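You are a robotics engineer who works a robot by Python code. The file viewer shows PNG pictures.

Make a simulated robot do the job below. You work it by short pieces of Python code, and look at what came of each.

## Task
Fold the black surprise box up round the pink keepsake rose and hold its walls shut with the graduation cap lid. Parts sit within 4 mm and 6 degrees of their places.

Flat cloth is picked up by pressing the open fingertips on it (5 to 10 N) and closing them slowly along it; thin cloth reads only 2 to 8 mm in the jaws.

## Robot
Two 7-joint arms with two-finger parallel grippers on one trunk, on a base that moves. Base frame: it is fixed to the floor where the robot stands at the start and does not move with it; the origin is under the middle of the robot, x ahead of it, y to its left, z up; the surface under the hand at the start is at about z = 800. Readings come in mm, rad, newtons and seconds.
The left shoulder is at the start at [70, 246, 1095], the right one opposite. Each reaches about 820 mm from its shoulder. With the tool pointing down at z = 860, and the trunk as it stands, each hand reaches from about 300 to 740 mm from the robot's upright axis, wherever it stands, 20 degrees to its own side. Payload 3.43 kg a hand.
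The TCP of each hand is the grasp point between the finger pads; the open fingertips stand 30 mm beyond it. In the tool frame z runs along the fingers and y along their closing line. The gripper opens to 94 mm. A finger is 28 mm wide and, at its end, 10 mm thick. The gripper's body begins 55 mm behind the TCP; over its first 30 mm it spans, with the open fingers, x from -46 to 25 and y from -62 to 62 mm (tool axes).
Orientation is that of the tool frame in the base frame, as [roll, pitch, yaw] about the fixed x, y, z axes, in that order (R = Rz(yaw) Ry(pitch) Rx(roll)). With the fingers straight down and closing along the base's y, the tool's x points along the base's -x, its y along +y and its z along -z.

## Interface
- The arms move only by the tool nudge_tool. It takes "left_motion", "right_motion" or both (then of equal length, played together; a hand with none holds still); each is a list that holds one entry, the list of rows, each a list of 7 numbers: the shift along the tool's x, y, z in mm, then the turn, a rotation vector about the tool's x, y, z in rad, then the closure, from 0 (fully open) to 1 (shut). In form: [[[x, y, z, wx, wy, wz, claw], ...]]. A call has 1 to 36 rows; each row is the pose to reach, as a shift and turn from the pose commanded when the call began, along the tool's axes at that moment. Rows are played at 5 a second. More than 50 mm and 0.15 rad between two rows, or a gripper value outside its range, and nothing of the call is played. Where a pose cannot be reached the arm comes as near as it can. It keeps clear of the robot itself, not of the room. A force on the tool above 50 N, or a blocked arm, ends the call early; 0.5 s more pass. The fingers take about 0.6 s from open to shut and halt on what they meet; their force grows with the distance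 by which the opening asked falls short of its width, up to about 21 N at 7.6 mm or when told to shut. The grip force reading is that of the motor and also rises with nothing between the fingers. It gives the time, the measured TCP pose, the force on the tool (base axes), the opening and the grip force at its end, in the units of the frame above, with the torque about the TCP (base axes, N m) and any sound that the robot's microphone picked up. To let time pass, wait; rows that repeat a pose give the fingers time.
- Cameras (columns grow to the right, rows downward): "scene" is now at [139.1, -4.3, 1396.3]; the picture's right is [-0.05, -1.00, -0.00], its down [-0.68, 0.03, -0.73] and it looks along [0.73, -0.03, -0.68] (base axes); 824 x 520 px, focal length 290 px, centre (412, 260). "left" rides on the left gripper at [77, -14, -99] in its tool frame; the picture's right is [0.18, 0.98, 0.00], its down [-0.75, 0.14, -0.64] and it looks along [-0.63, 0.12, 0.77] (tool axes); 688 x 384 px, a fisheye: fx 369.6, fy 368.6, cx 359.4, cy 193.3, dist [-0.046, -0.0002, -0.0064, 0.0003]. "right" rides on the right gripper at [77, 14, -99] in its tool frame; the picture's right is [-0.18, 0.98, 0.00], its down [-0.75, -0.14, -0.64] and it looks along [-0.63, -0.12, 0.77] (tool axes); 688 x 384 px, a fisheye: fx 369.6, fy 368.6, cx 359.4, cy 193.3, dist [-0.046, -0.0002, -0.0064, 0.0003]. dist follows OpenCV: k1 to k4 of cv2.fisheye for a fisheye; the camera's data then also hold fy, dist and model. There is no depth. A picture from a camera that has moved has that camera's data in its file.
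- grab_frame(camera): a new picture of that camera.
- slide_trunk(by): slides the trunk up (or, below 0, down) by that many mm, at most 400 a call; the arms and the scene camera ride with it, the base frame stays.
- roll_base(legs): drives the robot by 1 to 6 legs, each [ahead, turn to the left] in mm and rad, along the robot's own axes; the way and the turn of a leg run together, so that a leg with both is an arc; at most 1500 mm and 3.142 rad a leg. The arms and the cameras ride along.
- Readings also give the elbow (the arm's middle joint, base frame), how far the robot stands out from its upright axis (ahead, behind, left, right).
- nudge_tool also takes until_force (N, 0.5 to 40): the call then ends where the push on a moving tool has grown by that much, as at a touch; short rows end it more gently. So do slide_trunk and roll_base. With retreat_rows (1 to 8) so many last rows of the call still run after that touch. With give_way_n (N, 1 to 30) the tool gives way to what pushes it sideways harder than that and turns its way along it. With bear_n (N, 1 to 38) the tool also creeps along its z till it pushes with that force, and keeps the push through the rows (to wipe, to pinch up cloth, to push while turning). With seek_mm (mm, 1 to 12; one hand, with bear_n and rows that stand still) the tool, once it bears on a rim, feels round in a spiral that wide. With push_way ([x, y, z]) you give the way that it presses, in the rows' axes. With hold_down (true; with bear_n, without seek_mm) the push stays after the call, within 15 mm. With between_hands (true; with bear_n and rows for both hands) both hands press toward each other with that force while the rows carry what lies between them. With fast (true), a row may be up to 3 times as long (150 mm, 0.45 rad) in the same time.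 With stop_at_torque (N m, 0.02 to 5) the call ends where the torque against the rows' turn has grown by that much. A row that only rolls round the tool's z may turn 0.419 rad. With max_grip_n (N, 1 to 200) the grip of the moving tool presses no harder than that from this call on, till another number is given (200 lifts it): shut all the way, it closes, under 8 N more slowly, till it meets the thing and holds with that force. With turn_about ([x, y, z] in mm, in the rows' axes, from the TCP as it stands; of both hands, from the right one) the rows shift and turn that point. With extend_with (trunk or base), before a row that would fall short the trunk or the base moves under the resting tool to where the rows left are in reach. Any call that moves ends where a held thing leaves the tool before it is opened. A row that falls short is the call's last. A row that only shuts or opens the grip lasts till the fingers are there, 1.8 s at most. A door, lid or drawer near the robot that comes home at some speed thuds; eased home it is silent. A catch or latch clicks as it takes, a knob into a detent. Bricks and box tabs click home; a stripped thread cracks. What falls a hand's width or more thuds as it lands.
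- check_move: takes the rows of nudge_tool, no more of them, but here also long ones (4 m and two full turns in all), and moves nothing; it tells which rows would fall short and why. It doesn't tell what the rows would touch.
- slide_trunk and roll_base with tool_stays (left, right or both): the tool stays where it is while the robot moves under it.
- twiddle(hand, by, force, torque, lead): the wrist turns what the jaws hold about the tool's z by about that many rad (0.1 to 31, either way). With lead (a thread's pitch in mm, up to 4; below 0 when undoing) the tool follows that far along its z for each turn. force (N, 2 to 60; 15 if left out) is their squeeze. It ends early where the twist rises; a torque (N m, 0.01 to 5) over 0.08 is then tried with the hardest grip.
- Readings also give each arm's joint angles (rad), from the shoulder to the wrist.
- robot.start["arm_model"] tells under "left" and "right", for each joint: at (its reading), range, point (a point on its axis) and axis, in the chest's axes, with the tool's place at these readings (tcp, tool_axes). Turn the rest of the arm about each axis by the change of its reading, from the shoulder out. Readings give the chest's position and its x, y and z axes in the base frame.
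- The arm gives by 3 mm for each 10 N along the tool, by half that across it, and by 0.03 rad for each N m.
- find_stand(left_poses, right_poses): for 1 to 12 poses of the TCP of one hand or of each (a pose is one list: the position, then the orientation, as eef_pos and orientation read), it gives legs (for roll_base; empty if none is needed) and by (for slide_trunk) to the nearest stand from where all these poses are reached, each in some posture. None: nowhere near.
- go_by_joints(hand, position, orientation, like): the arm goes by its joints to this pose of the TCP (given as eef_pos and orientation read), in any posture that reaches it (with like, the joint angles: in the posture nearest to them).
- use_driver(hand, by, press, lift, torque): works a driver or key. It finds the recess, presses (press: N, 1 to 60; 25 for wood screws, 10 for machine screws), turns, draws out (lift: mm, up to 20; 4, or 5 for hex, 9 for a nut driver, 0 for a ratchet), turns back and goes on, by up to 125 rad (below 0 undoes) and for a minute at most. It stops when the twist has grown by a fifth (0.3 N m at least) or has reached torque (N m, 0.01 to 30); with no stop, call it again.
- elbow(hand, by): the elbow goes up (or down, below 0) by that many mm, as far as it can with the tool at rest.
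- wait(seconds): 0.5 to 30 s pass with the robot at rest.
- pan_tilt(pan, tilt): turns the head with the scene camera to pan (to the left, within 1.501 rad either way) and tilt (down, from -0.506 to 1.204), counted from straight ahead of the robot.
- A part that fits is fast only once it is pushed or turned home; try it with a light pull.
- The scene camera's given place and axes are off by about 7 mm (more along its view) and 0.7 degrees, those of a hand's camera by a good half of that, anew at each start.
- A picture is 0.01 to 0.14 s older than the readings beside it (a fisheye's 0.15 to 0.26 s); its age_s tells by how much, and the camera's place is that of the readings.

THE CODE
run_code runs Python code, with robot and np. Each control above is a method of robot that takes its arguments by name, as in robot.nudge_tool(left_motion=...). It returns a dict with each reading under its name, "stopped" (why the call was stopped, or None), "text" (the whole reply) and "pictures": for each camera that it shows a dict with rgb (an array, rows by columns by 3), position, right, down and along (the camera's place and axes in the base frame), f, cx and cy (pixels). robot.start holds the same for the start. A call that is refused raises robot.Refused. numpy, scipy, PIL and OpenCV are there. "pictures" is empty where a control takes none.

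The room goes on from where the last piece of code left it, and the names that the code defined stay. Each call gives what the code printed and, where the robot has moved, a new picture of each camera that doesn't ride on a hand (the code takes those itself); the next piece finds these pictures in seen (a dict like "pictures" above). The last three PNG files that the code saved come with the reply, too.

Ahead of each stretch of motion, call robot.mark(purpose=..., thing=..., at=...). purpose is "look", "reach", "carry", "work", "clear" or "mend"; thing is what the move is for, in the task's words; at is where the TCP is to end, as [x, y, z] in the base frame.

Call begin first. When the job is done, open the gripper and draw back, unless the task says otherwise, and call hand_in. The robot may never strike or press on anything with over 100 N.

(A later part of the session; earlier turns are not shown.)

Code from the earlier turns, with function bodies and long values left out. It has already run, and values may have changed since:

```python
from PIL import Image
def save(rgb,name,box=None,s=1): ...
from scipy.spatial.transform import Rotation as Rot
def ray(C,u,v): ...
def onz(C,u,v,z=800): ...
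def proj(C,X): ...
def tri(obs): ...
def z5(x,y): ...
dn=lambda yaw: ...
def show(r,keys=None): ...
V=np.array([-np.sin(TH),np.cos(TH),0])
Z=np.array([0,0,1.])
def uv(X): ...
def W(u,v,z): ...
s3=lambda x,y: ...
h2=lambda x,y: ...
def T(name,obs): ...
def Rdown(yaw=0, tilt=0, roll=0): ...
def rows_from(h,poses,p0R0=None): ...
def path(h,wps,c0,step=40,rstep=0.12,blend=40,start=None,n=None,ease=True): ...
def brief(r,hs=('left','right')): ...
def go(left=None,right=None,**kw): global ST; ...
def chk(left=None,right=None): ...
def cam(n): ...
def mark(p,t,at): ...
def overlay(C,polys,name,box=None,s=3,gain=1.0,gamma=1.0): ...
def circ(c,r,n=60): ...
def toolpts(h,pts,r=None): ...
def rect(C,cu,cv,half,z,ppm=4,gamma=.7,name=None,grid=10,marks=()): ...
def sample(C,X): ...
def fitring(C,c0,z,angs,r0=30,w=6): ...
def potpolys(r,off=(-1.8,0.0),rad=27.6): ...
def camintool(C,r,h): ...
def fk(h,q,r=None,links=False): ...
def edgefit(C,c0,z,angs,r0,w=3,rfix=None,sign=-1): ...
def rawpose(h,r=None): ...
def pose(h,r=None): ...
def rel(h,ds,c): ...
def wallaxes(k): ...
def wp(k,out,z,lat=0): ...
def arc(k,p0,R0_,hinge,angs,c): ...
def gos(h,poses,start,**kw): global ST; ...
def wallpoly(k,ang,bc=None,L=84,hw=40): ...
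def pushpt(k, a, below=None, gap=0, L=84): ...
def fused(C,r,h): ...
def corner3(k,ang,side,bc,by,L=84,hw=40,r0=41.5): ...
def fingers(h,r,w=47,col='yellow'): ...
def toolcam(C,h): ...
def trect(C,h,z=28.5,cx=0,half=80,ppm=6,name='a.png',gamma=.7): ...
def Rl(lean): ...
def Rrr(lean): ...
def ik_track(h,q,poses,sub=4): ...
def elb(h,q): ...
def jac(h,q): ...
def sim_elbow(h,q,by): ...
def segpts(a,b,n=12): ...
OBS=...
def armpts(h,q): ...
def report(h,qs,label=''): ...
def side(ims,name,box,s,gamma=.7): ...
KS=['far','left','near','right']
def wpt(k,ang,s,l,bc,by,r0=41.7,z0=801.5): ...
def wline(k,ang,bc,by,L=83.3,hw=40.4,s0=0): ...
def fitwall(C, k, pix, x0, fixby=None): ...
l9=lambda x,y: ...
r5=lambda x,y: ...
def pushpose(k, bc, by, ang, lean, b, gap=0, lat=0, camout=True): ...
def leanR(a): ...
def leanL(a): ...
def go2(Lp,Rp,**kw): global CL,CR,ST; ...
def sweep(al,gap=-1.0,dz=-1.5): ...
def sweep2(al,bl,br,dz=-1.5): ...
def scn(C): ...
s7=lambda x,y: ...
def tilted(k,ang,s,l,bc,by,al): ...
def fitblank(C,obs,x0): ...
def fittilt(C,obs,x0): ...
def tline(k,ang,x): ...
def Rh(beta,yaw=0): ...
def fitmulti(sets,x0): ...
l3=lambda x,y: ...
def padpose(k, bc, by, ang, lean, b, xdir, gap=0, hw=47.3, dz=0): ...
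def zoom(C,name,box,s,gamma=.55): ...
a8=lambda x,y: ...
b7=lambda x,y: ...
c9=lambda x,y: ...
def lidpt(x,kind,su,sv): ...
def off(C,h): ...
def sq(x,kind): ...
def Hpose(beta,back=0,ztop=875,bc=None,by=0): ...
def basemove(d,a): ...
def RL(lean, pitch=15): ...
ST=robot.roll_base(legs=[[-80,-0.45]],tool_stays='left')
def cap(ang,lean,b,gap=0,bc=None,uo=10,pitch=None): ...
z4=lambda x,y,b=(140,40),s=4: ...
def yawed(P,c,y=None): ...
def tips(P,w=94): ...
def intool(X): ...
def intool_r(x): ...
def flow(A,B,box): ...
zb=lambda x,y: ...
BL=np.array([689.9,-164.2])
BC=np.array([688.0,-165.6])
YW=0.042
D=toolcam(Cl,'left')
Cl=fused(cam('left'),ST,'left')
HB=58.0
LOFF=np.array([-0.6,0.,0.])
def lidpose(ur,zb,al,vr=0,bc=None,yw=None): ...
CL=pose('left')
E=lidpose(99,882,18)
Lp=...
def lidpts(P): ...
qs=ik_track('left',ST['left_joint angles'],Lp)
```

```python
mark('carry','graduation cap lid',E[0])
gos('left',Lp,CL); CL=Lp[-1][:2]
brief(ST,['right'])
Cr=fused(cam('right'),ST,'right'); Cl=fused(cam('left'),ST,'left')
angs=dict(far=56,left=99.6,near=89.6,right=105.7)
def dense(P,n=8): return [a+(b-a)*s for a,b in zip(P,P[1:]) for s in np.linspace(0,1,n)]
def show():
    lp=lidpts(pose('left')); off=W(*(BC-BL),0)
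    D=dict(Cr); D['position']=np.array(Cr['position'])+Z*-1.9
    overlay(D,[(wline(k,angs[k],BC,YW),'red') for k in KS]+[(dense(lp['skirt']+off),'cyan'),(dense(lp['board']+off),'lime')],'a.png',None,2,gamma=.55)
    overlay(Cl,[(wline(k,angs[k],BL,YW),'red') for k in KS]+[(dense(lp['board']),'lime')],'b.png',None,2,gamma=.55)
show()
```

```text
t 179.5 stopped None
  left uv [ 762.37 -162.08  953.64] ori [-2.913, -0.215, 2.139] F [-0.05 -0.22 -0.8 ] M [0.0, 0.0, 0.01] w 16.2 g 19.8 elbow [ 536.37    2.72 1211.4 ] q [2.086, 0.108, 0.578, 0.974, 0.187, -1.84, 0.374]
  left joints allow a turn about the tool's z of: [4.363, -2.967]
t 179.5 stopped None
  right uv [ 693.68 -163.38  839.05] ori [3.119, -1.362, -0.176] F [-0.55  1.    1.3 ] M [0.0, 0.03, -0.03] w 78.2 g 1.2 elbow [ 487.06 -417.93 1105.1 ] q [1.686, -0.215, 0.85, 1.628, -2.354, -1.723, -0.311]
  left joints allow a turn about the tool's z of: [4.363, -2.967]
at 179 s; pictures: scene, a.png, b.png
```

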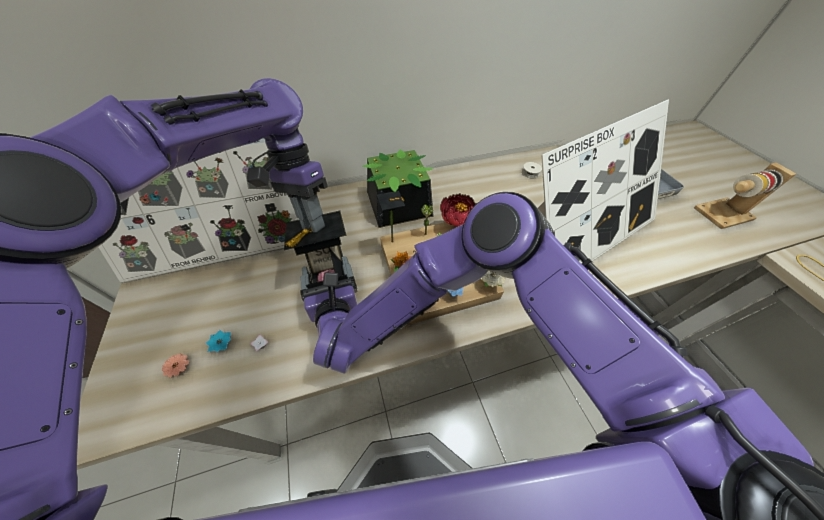

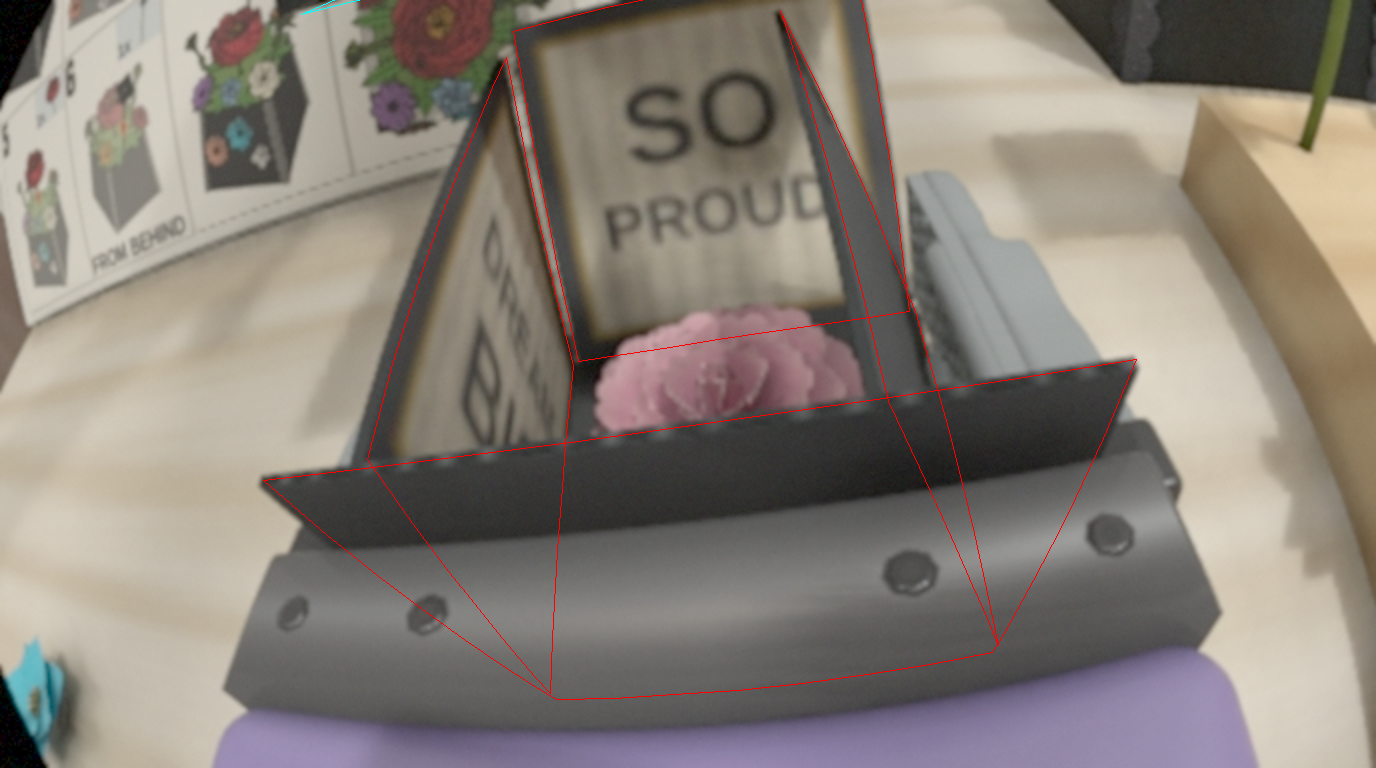

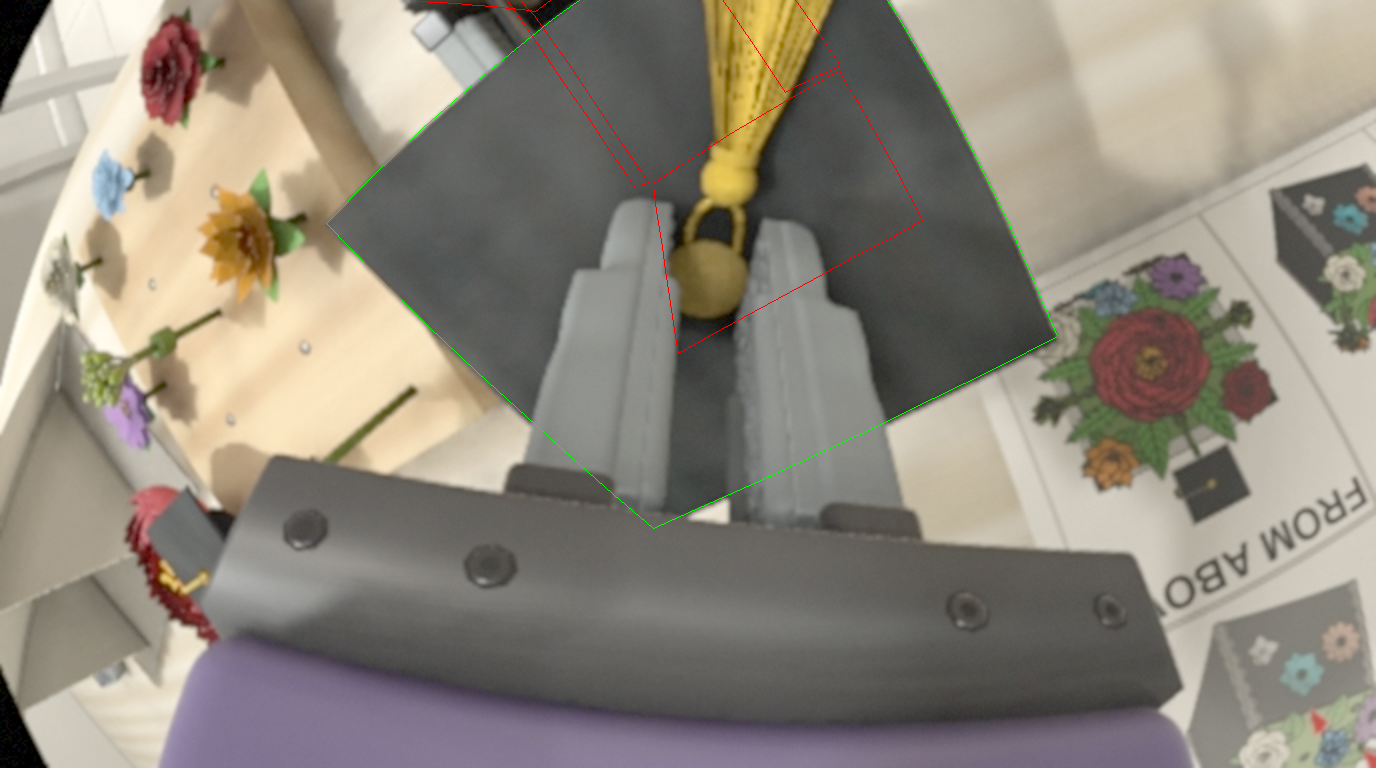

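```python
Cr_a=Cr; Pa=pose('left')
CL=pose('left')
E=lidpose(97,873,18,-1.5)
Lp=path('left',[(E[0],E[1],1)],1,step=5)
gos('left',Lp,CL,until_force=2.5); CL=Lp[-1][:2] if ST['stopped'] is None else pose('left')
print(uv(E[0]))
Cr=fused(cam('right'),ST,'right'); Cl=fused(cam('left'),ST,'left')
show()
zoom(Cr,'b.png',(100,0,500,100),4,gamma=.5)
```

```text
t 180.8 stopped None
  left uv [ 765.55 -160.05  941.15] ori [-2.919, -0.22, 2.141] F [ 0.15  0.24 -0.8 ] M [0.01, 0.0, -0.02] w 16.2 g 19.3 elbow [ 540.72    1.7  1205.8 ] q [2.061, 0.101, 0.567, 0.96, 0.173, -1.822, 0.36]
  left joints allow a turn about the tool's z of: [4.363, -2.967]
[ 763.03 -162.2   941.73]
at 181 s; pictures: scene, a.png, b.png
```

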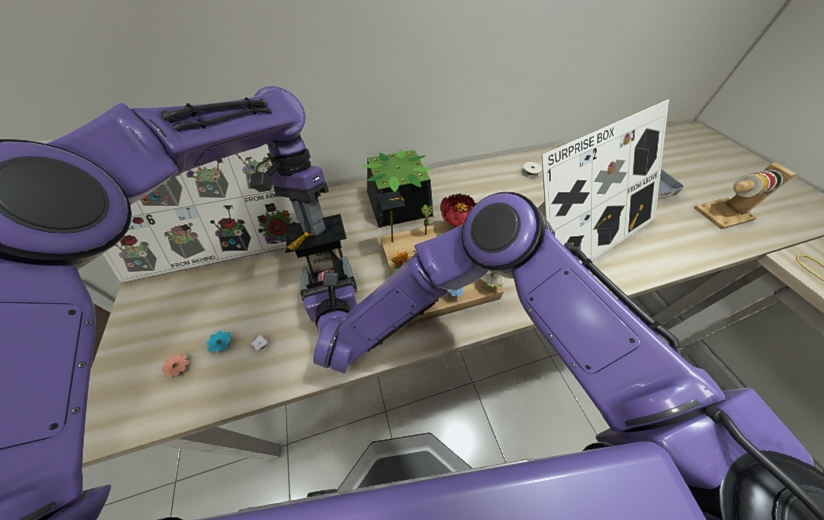

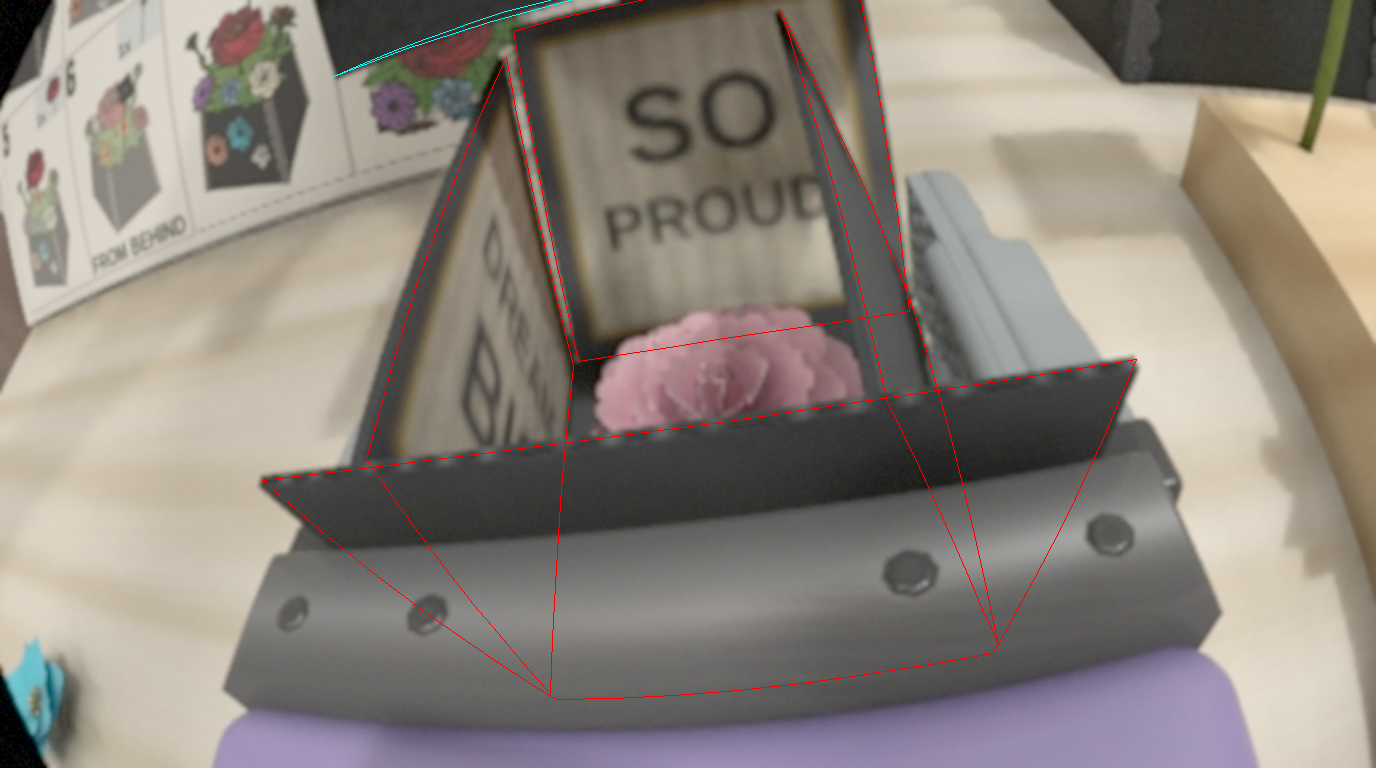

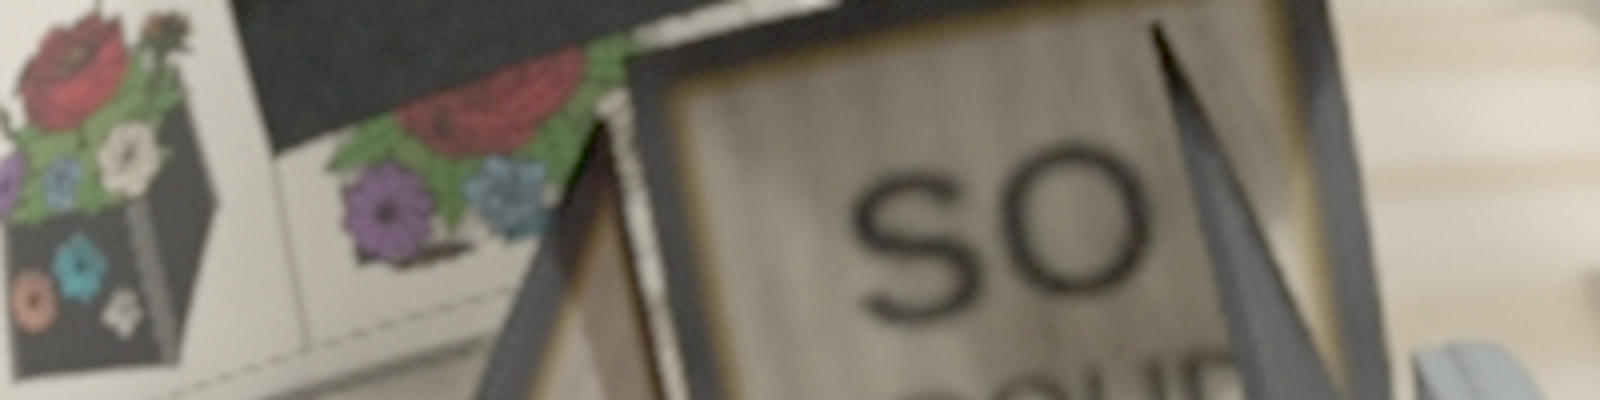

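```python
CL=pose('left')
D=dict(Cr); D['position']=np.array(Cr['position'])+Z*-1.9
off=W(*(BC-BL),0)
print(proj(D,lidpts(CL)['skirt'][0]+off)*2+.5, proj(D,lidpts((CL[0]-(E[0]-Pa[0]),CL[1]))['skirt'][0]+off)*2+.5)
seq=[(97,868,18),(94,863.5,18),(88,863,18),(80,866.5,15.8),(72,870.5,13.2),(64,873,11.5),(56,875,10.2),(50,876,9.5),(46.5,876.3,9.2),(46,876.3,9.2)]
Lp=[lidpose(*s)+(1,) for s in seq]
chk(left=Lp)
mark('work','surprise box far wall, with the lid',Lp[-1][0])
gos('left',Lp,CL,until_force=3); CL=Lp[-1][:2] if ST['stopped'] is None else pose('left')
print(uv(CL[0])); brief(ST,['right'])
Cr=fused(cam('right'),ST,'right'); Cl=fused(cam('left'),ST,'left')
angs['far']=87
def show(P=None):
    lp=lidpts(P or pose('left')); off=W(*(BC-BL),0)
    D=dict(Cr); D['position']=np.array(Cr['position'])+Z*-1.9
    overlay(D,[(wline(k,angs[k],BC,YW),'red') for k in ['near']]+[(dense(lp['skirt']+off),'cyan'),(dense(lp['board']+off),'lime')],'a.png',None,2,gamma=.45)
    overlay(Cl,[(dense(lidpts(pose('left'))['board']),'lime')],'b.png',None,2,gamma=.55)
show(CL)
```

```text
[[330.78  77.43]] [[296.43  14.44]]
every row is in reach
t 184.2 stopped None
  left uv [ 702.47 -163.65  941.31] ori [-3.019, -0.114, 2.159] F [-0.09  0.39  0.3 ] M [0.02, -0.01, 0.02] w 16.2 g 19.4 elbow [ 506.56   39.53 1270.8 ] q [2.327, 0.204, 0.564, 1.492, -0.087, -1.395, 0.365]
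  left joints allow a turn about the tool's z of: [4.538, -2.618]
[ 701.79 -163.28  940.58]
t 184.2 stopped None
  right uv [ 693.43 -163.32  838.92] ori [3.119, -1.361, -0.176] F [-0.4   0.83 -0.9 ] M [-0.02, -0.01, 0.01] w 78.2 g 1.0 elbow [ 487.06 -417.93 1105.1 ] q [1.684, -0.216, 0.848, 1.627, -2.356, -1.723, -0.311]
  left joints allow a turn about the tool's z of: [4.538, -2.618]
at 184 s; pictures: scene, a.png, b.png
```

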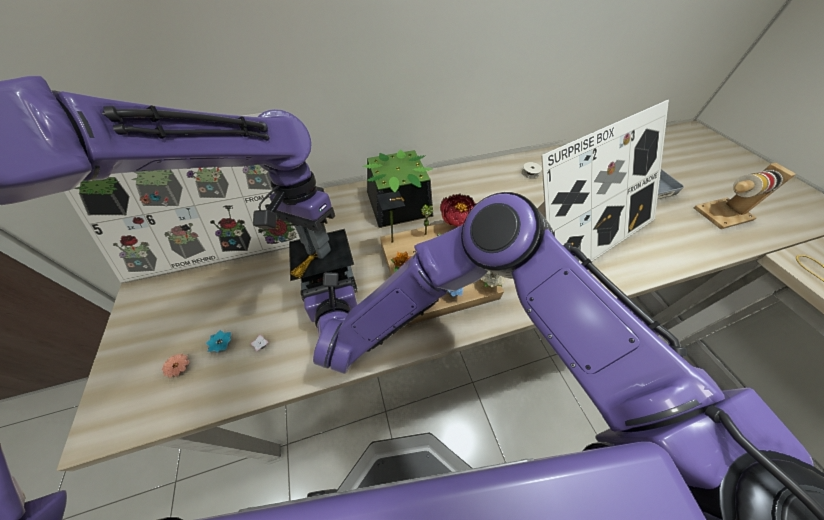

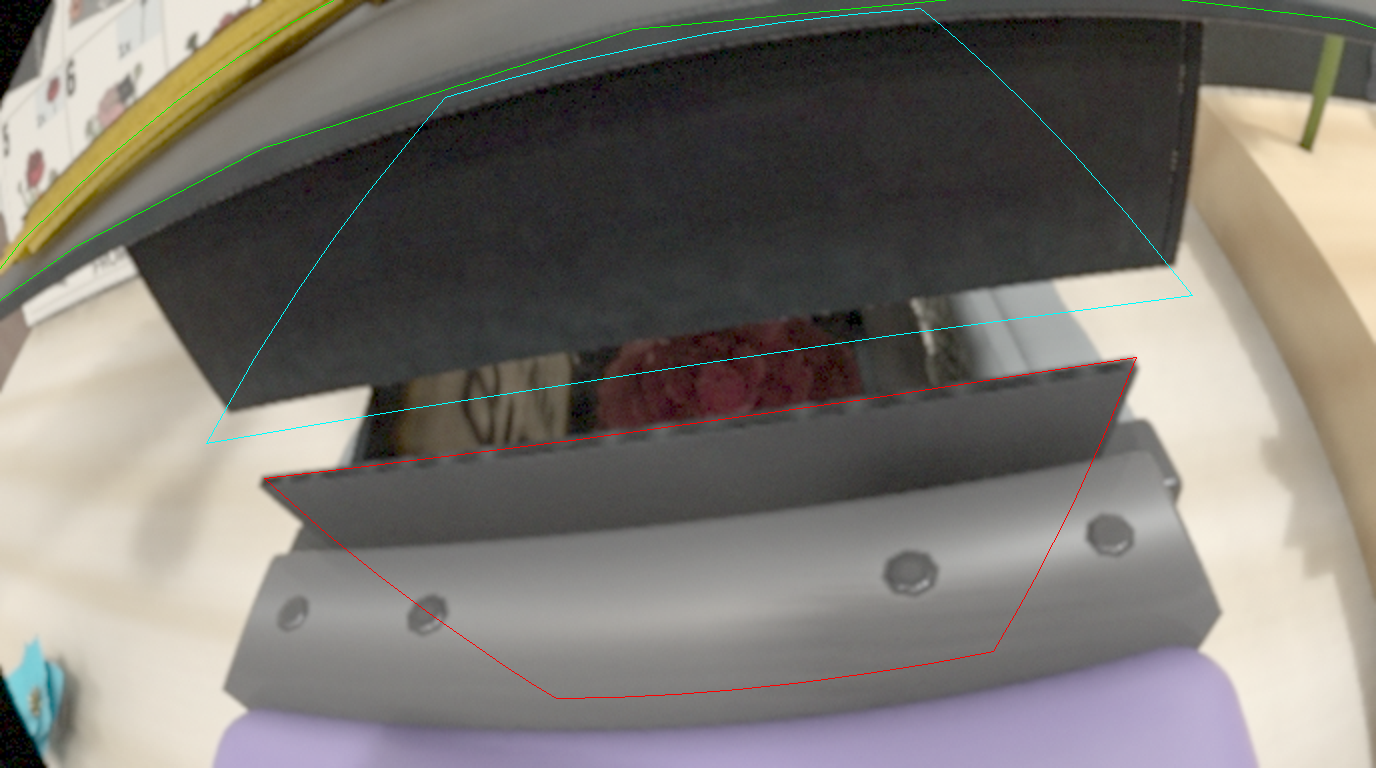

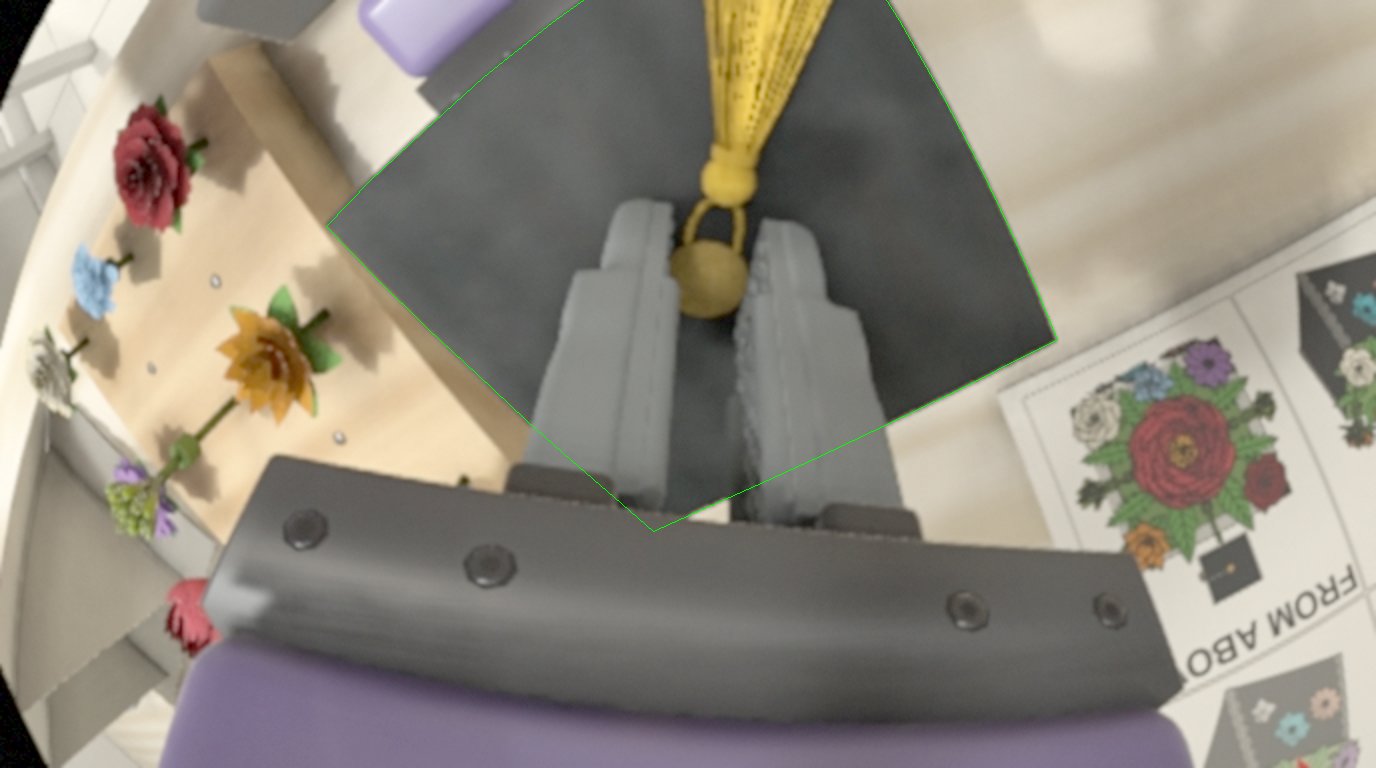

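```python
zoom(Cr,'a.png',(90,170,190,270),8,gamma=.5); zoom(Cr,'c.png',(520,110,620,210),8,gamma=.5)
A=Image.open('a.png');B=Image.open('c.png');O=Image.new('RGB',(1600,800));O.paste(A,(0,0));O.paste(B,(800,0));O.save('a.png')
overlay(Cl,[(wline('far',56,BL,YW),'red')],'b.png',(300,120,620,300),4,gamma=.6)
zoom(Cr,'c.png',(260,130,520,230),6,gamma=.35)
```

```text
at 184 s; pictures: a.png, b.png, c.png
```

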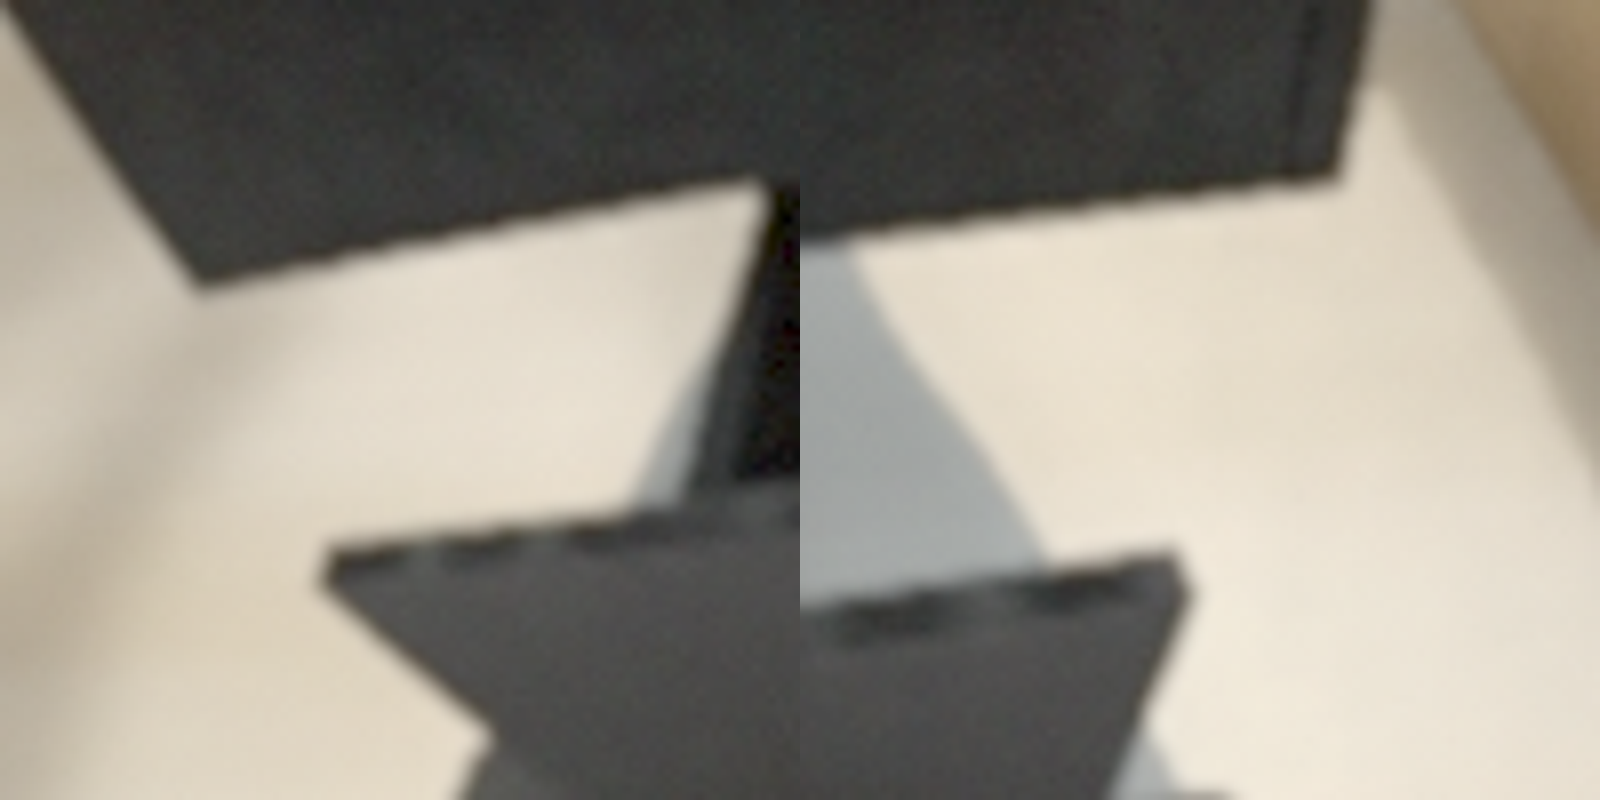

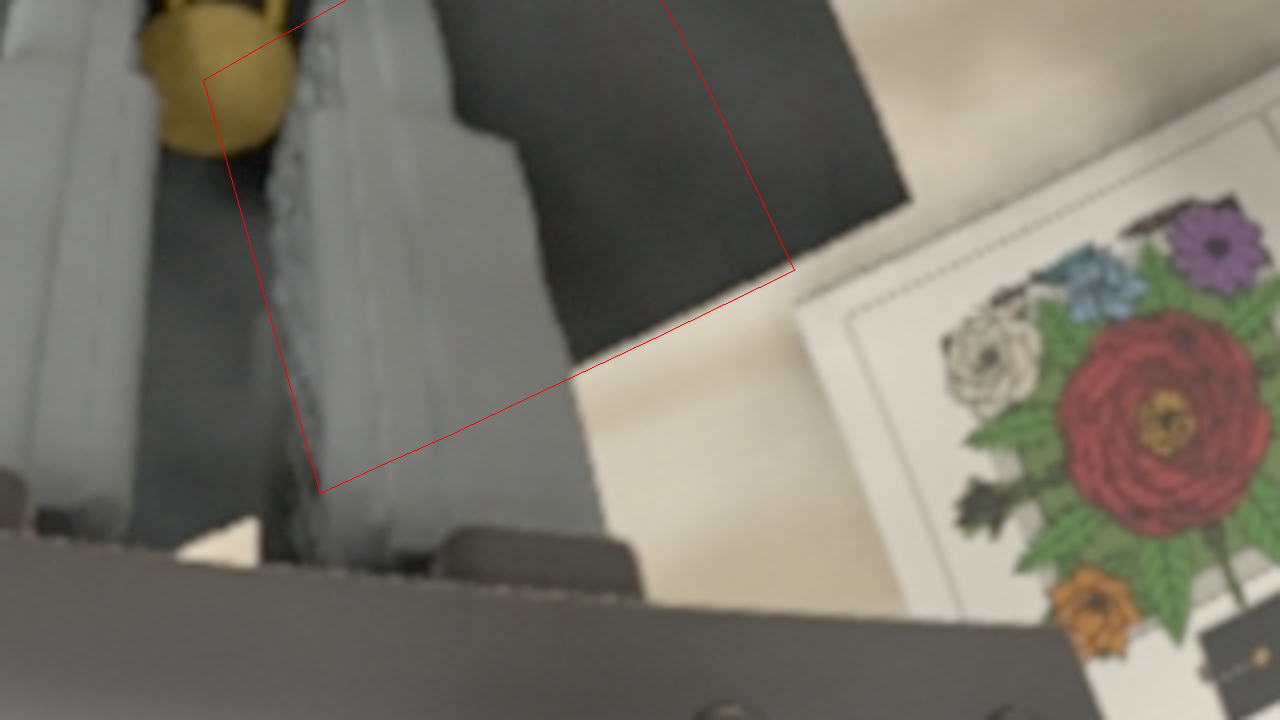

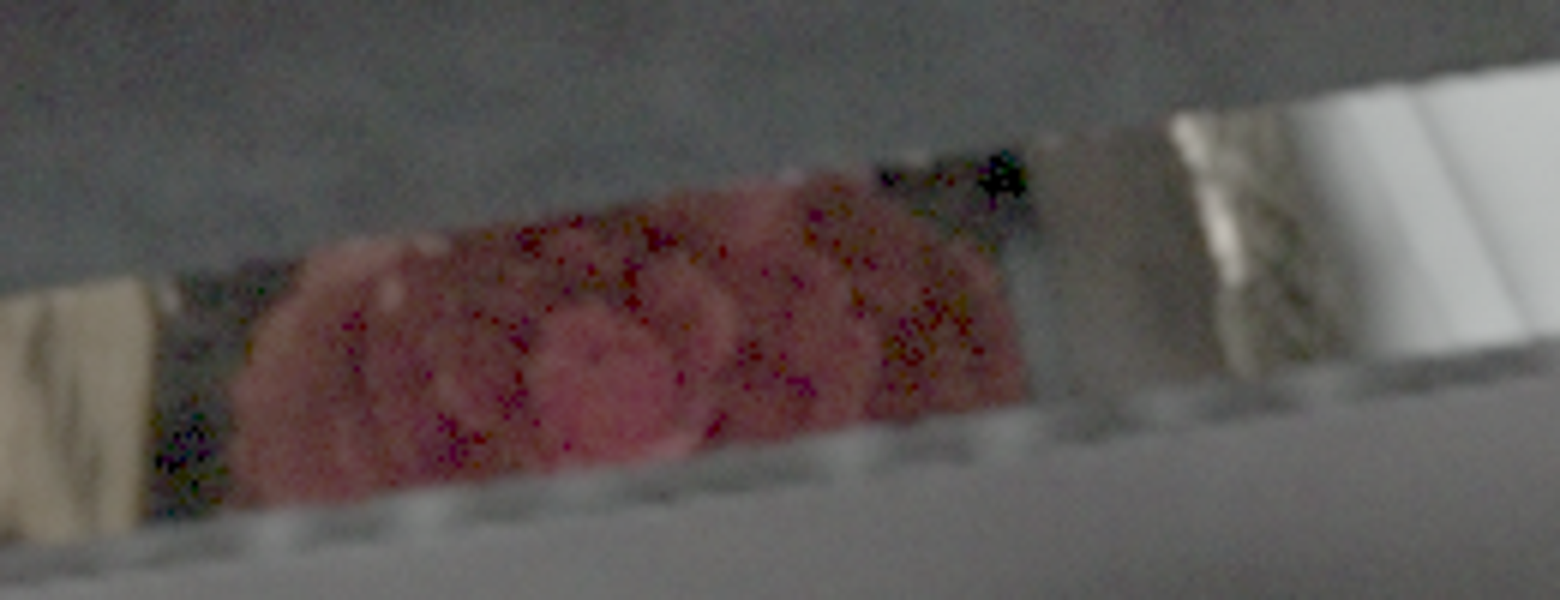

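```python
Dr=dict(Cr); Dr['position']=np.array(Cr['position'])+Z*-1.9
def boxc(X):
    d=uv(X)-np.array([*BC,0]); c_,s_=np.cos(YW),np.sin(YW); return np.array([c_*d[0]+s_*d[1],-s_*d[0]+c_*d[1],d[2]])
def pair(D,pl,pr,w):
    # two corners at equal height and given distance
    a=onz(D,*pl,850);b=onz(D,*pr,850);o=np.array(D['position']);k=w/np.linalg.norm(a-b)
    return boxc(o+(a-o)*k),boxc(o+(b-o)*k)
wl,wr=z4(319,585,(90,170),8),z4(393,594,(520,110),8)
sl,sr=z4(199,294,(90,170),8),z4(537,183,(520,110),8)
print('cam',boxc(Dr['position']))
print('wall',pair(Dr,wl,wr,80.8))
for w in (88,89,89.7,90.5): print('skirt',w,pair(Dr,sl,sr,w))
print('cmd',[boxc(x+off) for x in lidpts(CL)['skirt'][:4]])
print('read',[boxc(x+off) for x in lidpts(pose('left'))['skirt'][:4]])
```

```text
cam [-75.46 -12.22 930.51]
wall (array([-43.14,  40.74, 884.79]), array([-43.44, -40.06, 884.79]))
skirt 88 (array([-37.68,  43.  , 890.17]), array([-37.57, -45.  , 890.17]))
skirt 89 (array([-37.25,  43.62, 889.71]), array([-37.14, -45.38, 889.71]))
skirt 89.7 (array([-36.95,  44.06, 889.39]), array([-36.84, -45.64, 889.39]))
skirt 90.5 (array([-36.61,  44.57, 889.02]), array([-36.5 , -45.93, 889.02]))
cmd [array([-41.21,  44.85, 890.43]), array([ 47.33,  44.85, 876.08]), array([ 47.33, -44.85, 876.08]), array([-41.21, -44.85, 890.43])]
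read [array([-40.95,  44.13, 891.3 ]), array([ 47.5 ,  44.2 , 876.37]), array([ 47.64, -45.5 , 876.8 ]), array([-40.81, -45.57, 891.73])]
at 184 s; pictures: none, as the robot has not moved
```

```python
Lp=[lidpose(*s)+(1,) for s in [(44,876.5,8.8,0.4),(42,876.8,8.1,0.8),(40.5,877,7.5,1.0),(39.7,877,7.2,1.0),(39.7,877,7.2,1.0)]]
gos('left',Lp,CL,until_force=3); CL=Lp[-1][:2] if ST['stopped'] is None else pose('left')
print(uv(CL[0])); brief(ST,['right'])
Cr=fused(cam('right'),ST,'right'); Cl=fused(cam('left'),ST,'left')
show(CL)
def corners(C,name,b1=(80,170),b2=(520,120)):
    O=Image.new('RGB',(1600,800))
    for i,b in enumerate((b1,b2)):
        zoom(C,'t.png',(b[0],b[1],b[0]+100,b[1]+100),8,gamma=.45); O.paste(Image.open('t.png'),(800*i,0))
    O.save(name)
corners(Cr,'c.png')
import os; os.remove('t.png'); Image.open('a.png').save('a.png'); Image.open('b.png').save('b.png')
```

```text
t 185.4 stopped None
  left uv [ 692.16 -163.45  940.72] ori [-3.049, -0.097, 2.163] F [ 0.13  0.34 -0.6 ] M [-0.01, -0.04, 0.05] w 16.2 g 19.5 elbow [ 494.86   38.6  1281.  ] q [2.37, 0.204, 0.555, 1.567, -0.127, -1.326, 0.377]
  left joints allow a turn about the tool's z of: [4.538, -2.443]
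[ 693.23 -162.63  940.05]
t 185.4 stopped None
  right uv [ 693.25 -163.34  838.79] ori [3.121, -1.361, -0.178] F [-1.45  0.07  0.3 ] M [-0.03, 0.0, 0.01] w 78.2 g 0.4 elbow [ 487.06 -417.93 1105.1 ] q [1.684, -0.216, 0.848, 1.628, -2.356, -1.723, -0.311]
  left joints allow a turn about the tool's z of: [4.538, -2.443]
at 185 s; pictures: scene, c.png, a.png, b.png
```

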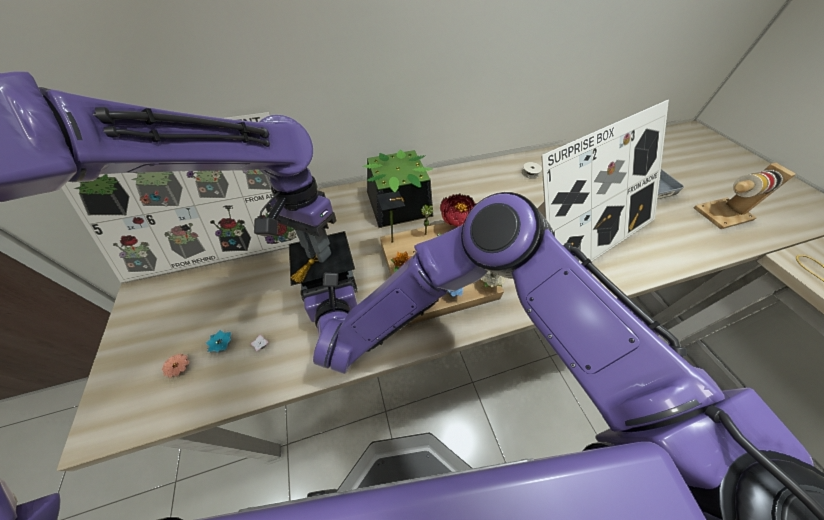

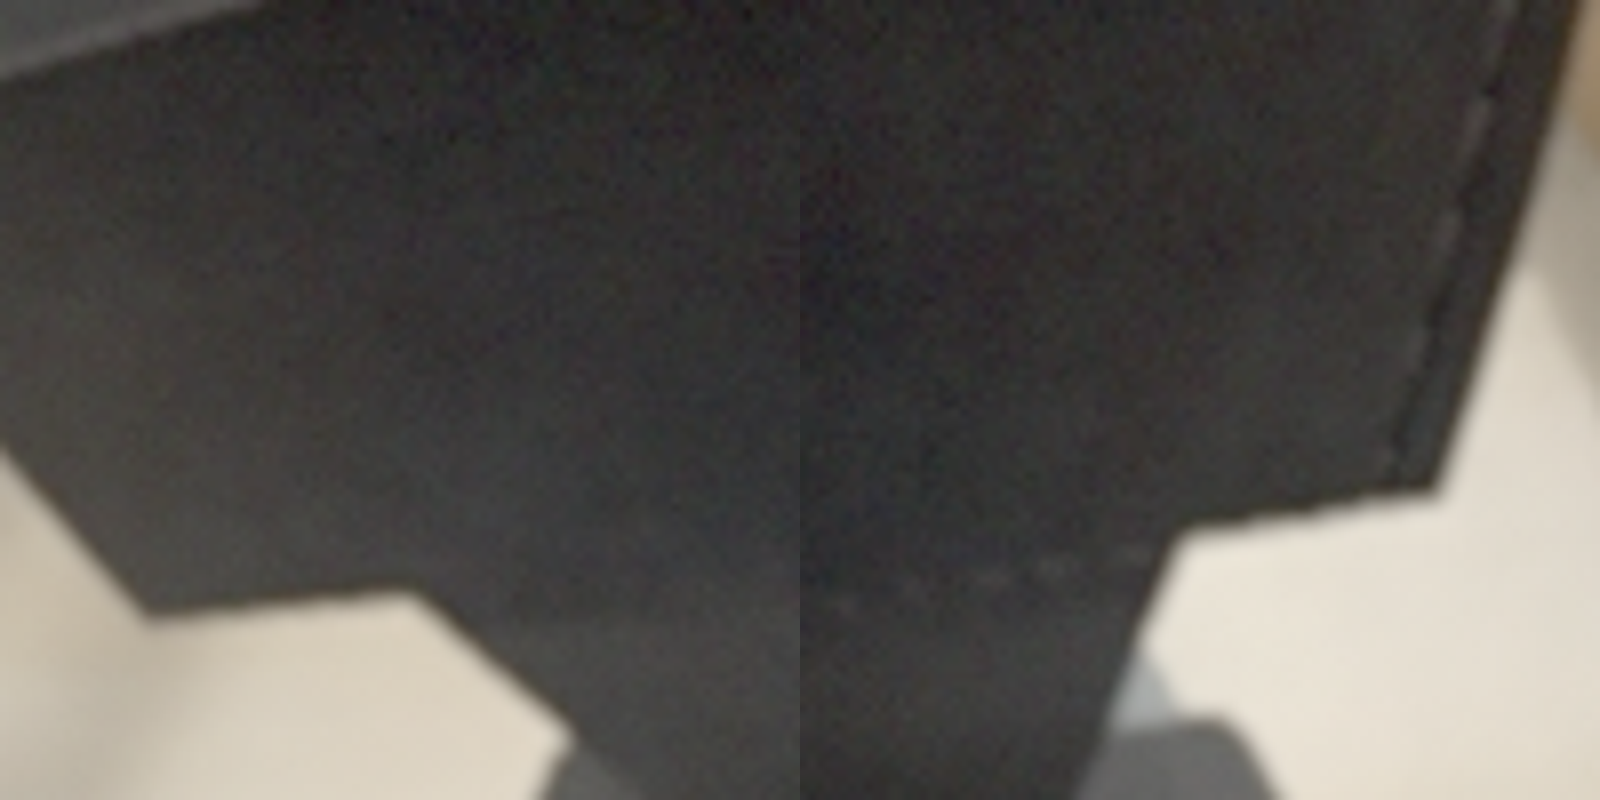

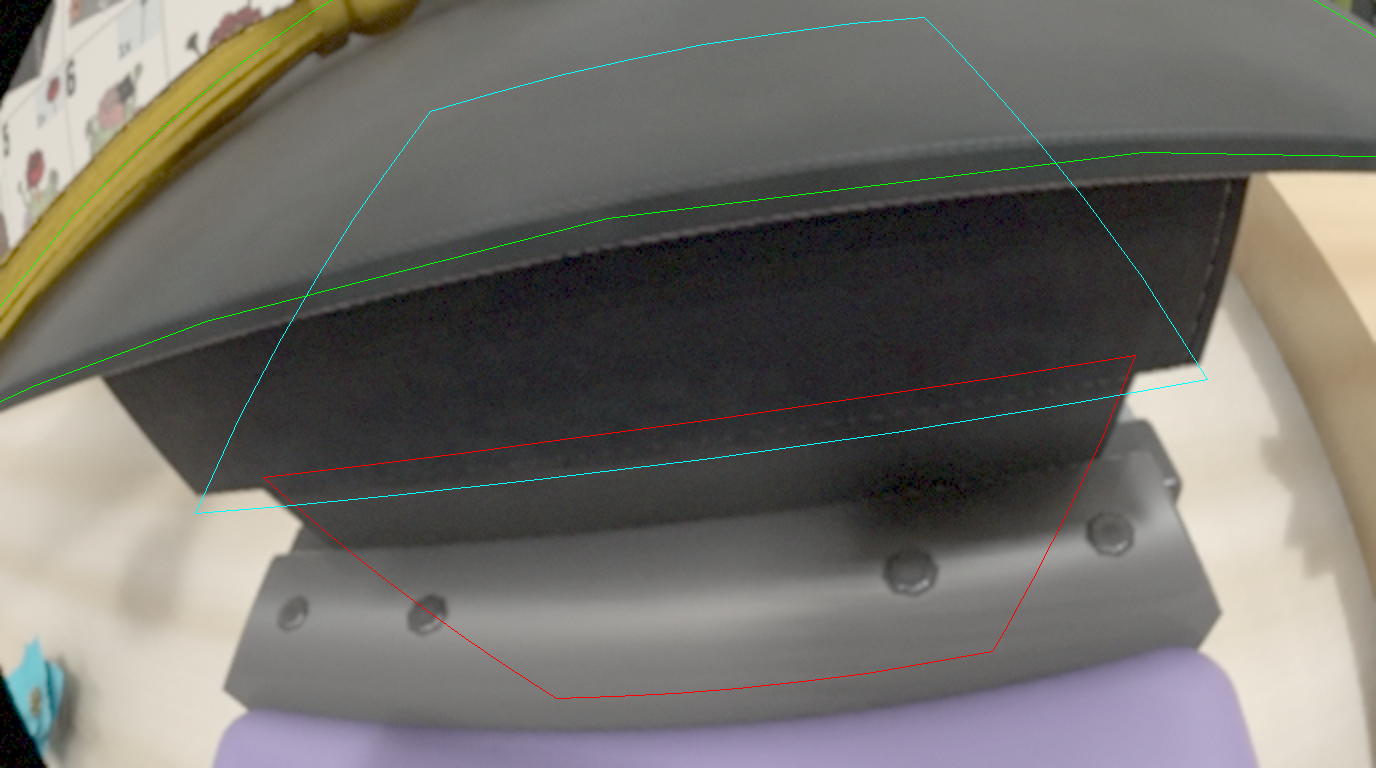

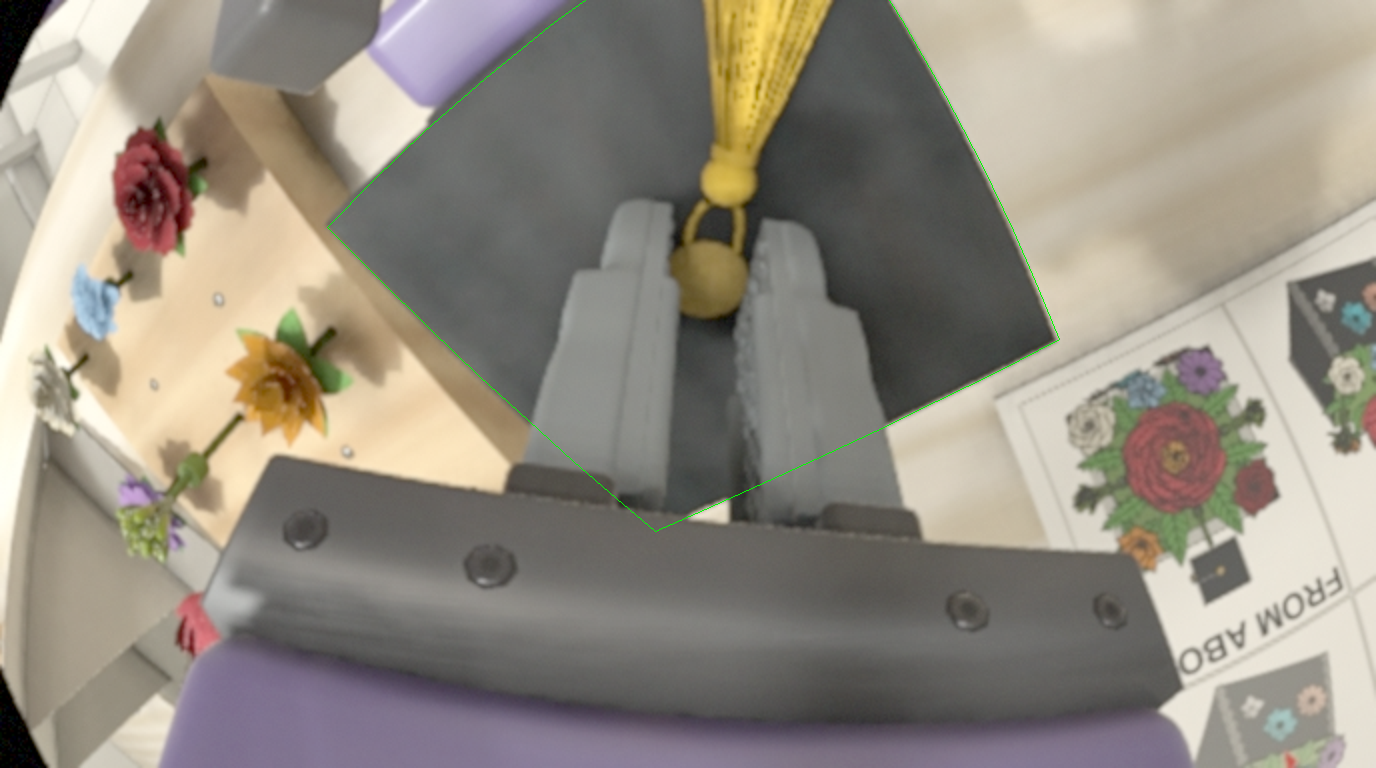

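```python
sl2,sr2=z4(147,627,(80,170),8),z4(643,497,(520,120),8)
c1=lidpts(lidpose(46,876.3,9.2))['skirt']; c2=lidpts(CL)['skirt']
print('cmd step',boxc(c2[0]+off)-boxc(c1[0]+off), 'cmd now',boxc(c2[0]+off))
for w in (87,88,89,89.7,90.5,92):
    a=pair(Dr,sl,sr,w); b=pair(Dr,sl2,sr2,w); print(w,b,'step',(b[0]+b[1]-a[0]-a[1])/2)
```

```text
cmd step [-6.74  1.   -2.35] cmd now [-47.95  45.85 888.07]
87 (array([-47.11,  44.34, 889.77]), array([-47.5 , -42.66, 889.77])) step [-9.24  1.97 -0.85]
88 (array([-46.78,  44.99, 889.3 ]), array([-47.17, -43.01, 889.3 ])) step [-9.35  2.   -0.86]
89 (array([-46.46,  45.64, 888.84]), array([-46.85, -43.36, 888.84])) step [-9.46  2.02 -0.87]
89.7 (array([-46.23,  46.1 , 888.51]), array([-46.63, -43.6 , 888.51])) step [-9.53  2.03 -0.88]
90.5 (array([-45.97,  46.62, 888.13]), array([-46.37, -43.88, 888.13])) step [-9.62  2.05 -0.89]
92 (array([-45.48,  47.59, 887.43]), array([-45.89, -44.41, 887.43])) step [-9.77  2.09 -0.9 ]
at 185 s; pictures: none, as the robot has not moved
```

```python
Lp=[lidpose(*s)+(1,) for s in [(39.8,877,6.0,0.8),(40.1,876.8,4.5,0.6),(40.4,876.4,3,0.4),(40.7,875.8,1.5,0.3),(40.8,875.2,0.3,0.3),(40.8,874.8,0,0.3),(40.8,874.8,0,0.3)]]
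mark('carry','graduation cap lid',Lp[-1][0])
gos('left',Lp,CL,until_force=3); CL=Lp[-1][:2] if ST['stopped'] is None else pose('left')
print(uv(CL[0])); brief(ST,['right'])
Cr=fused(cam('right'),ST,'right'); Cl=fused(cam('left'),ST,'left')
show(CL)
```

```text
t 186.9 stopped None
  left uv [ 686.39 -164.18  933.88] ori [-3.132, -0.003, 2.165] F [-0.35 -1.11 -0.5 ] M [-0.01, -0.05, 0.02] w 16.2 g 19.9 elbow [ 483.88   38.98 1295.4 ] q [2.445, 0.194, 0.527, 1.7, -0.264, -1.127, 0.384]
  left joints allow a turn about the tool's z of: [4.538, -2.269]
[ 686.75 -163.61  932.8 ]
t 186.9 stopped None
  right uv [ 693.41 -163.32  838.89] ori [3.118, -1.36, -0.177] F [-0.97  0.18  0.3 ] M [-0.03, 0.02, -0.04] w 78.2 g 0.7 elbow [ 487.06 -417.93 1105.1 ] q [1.684, -0.216, 0.848, 1.627, -2.356, -1.723, -0.311]
  left joints allow a turn about the tool's z of: [4.538, -2.269]
at 187 s; pictures: scene, a.png, b.png
```

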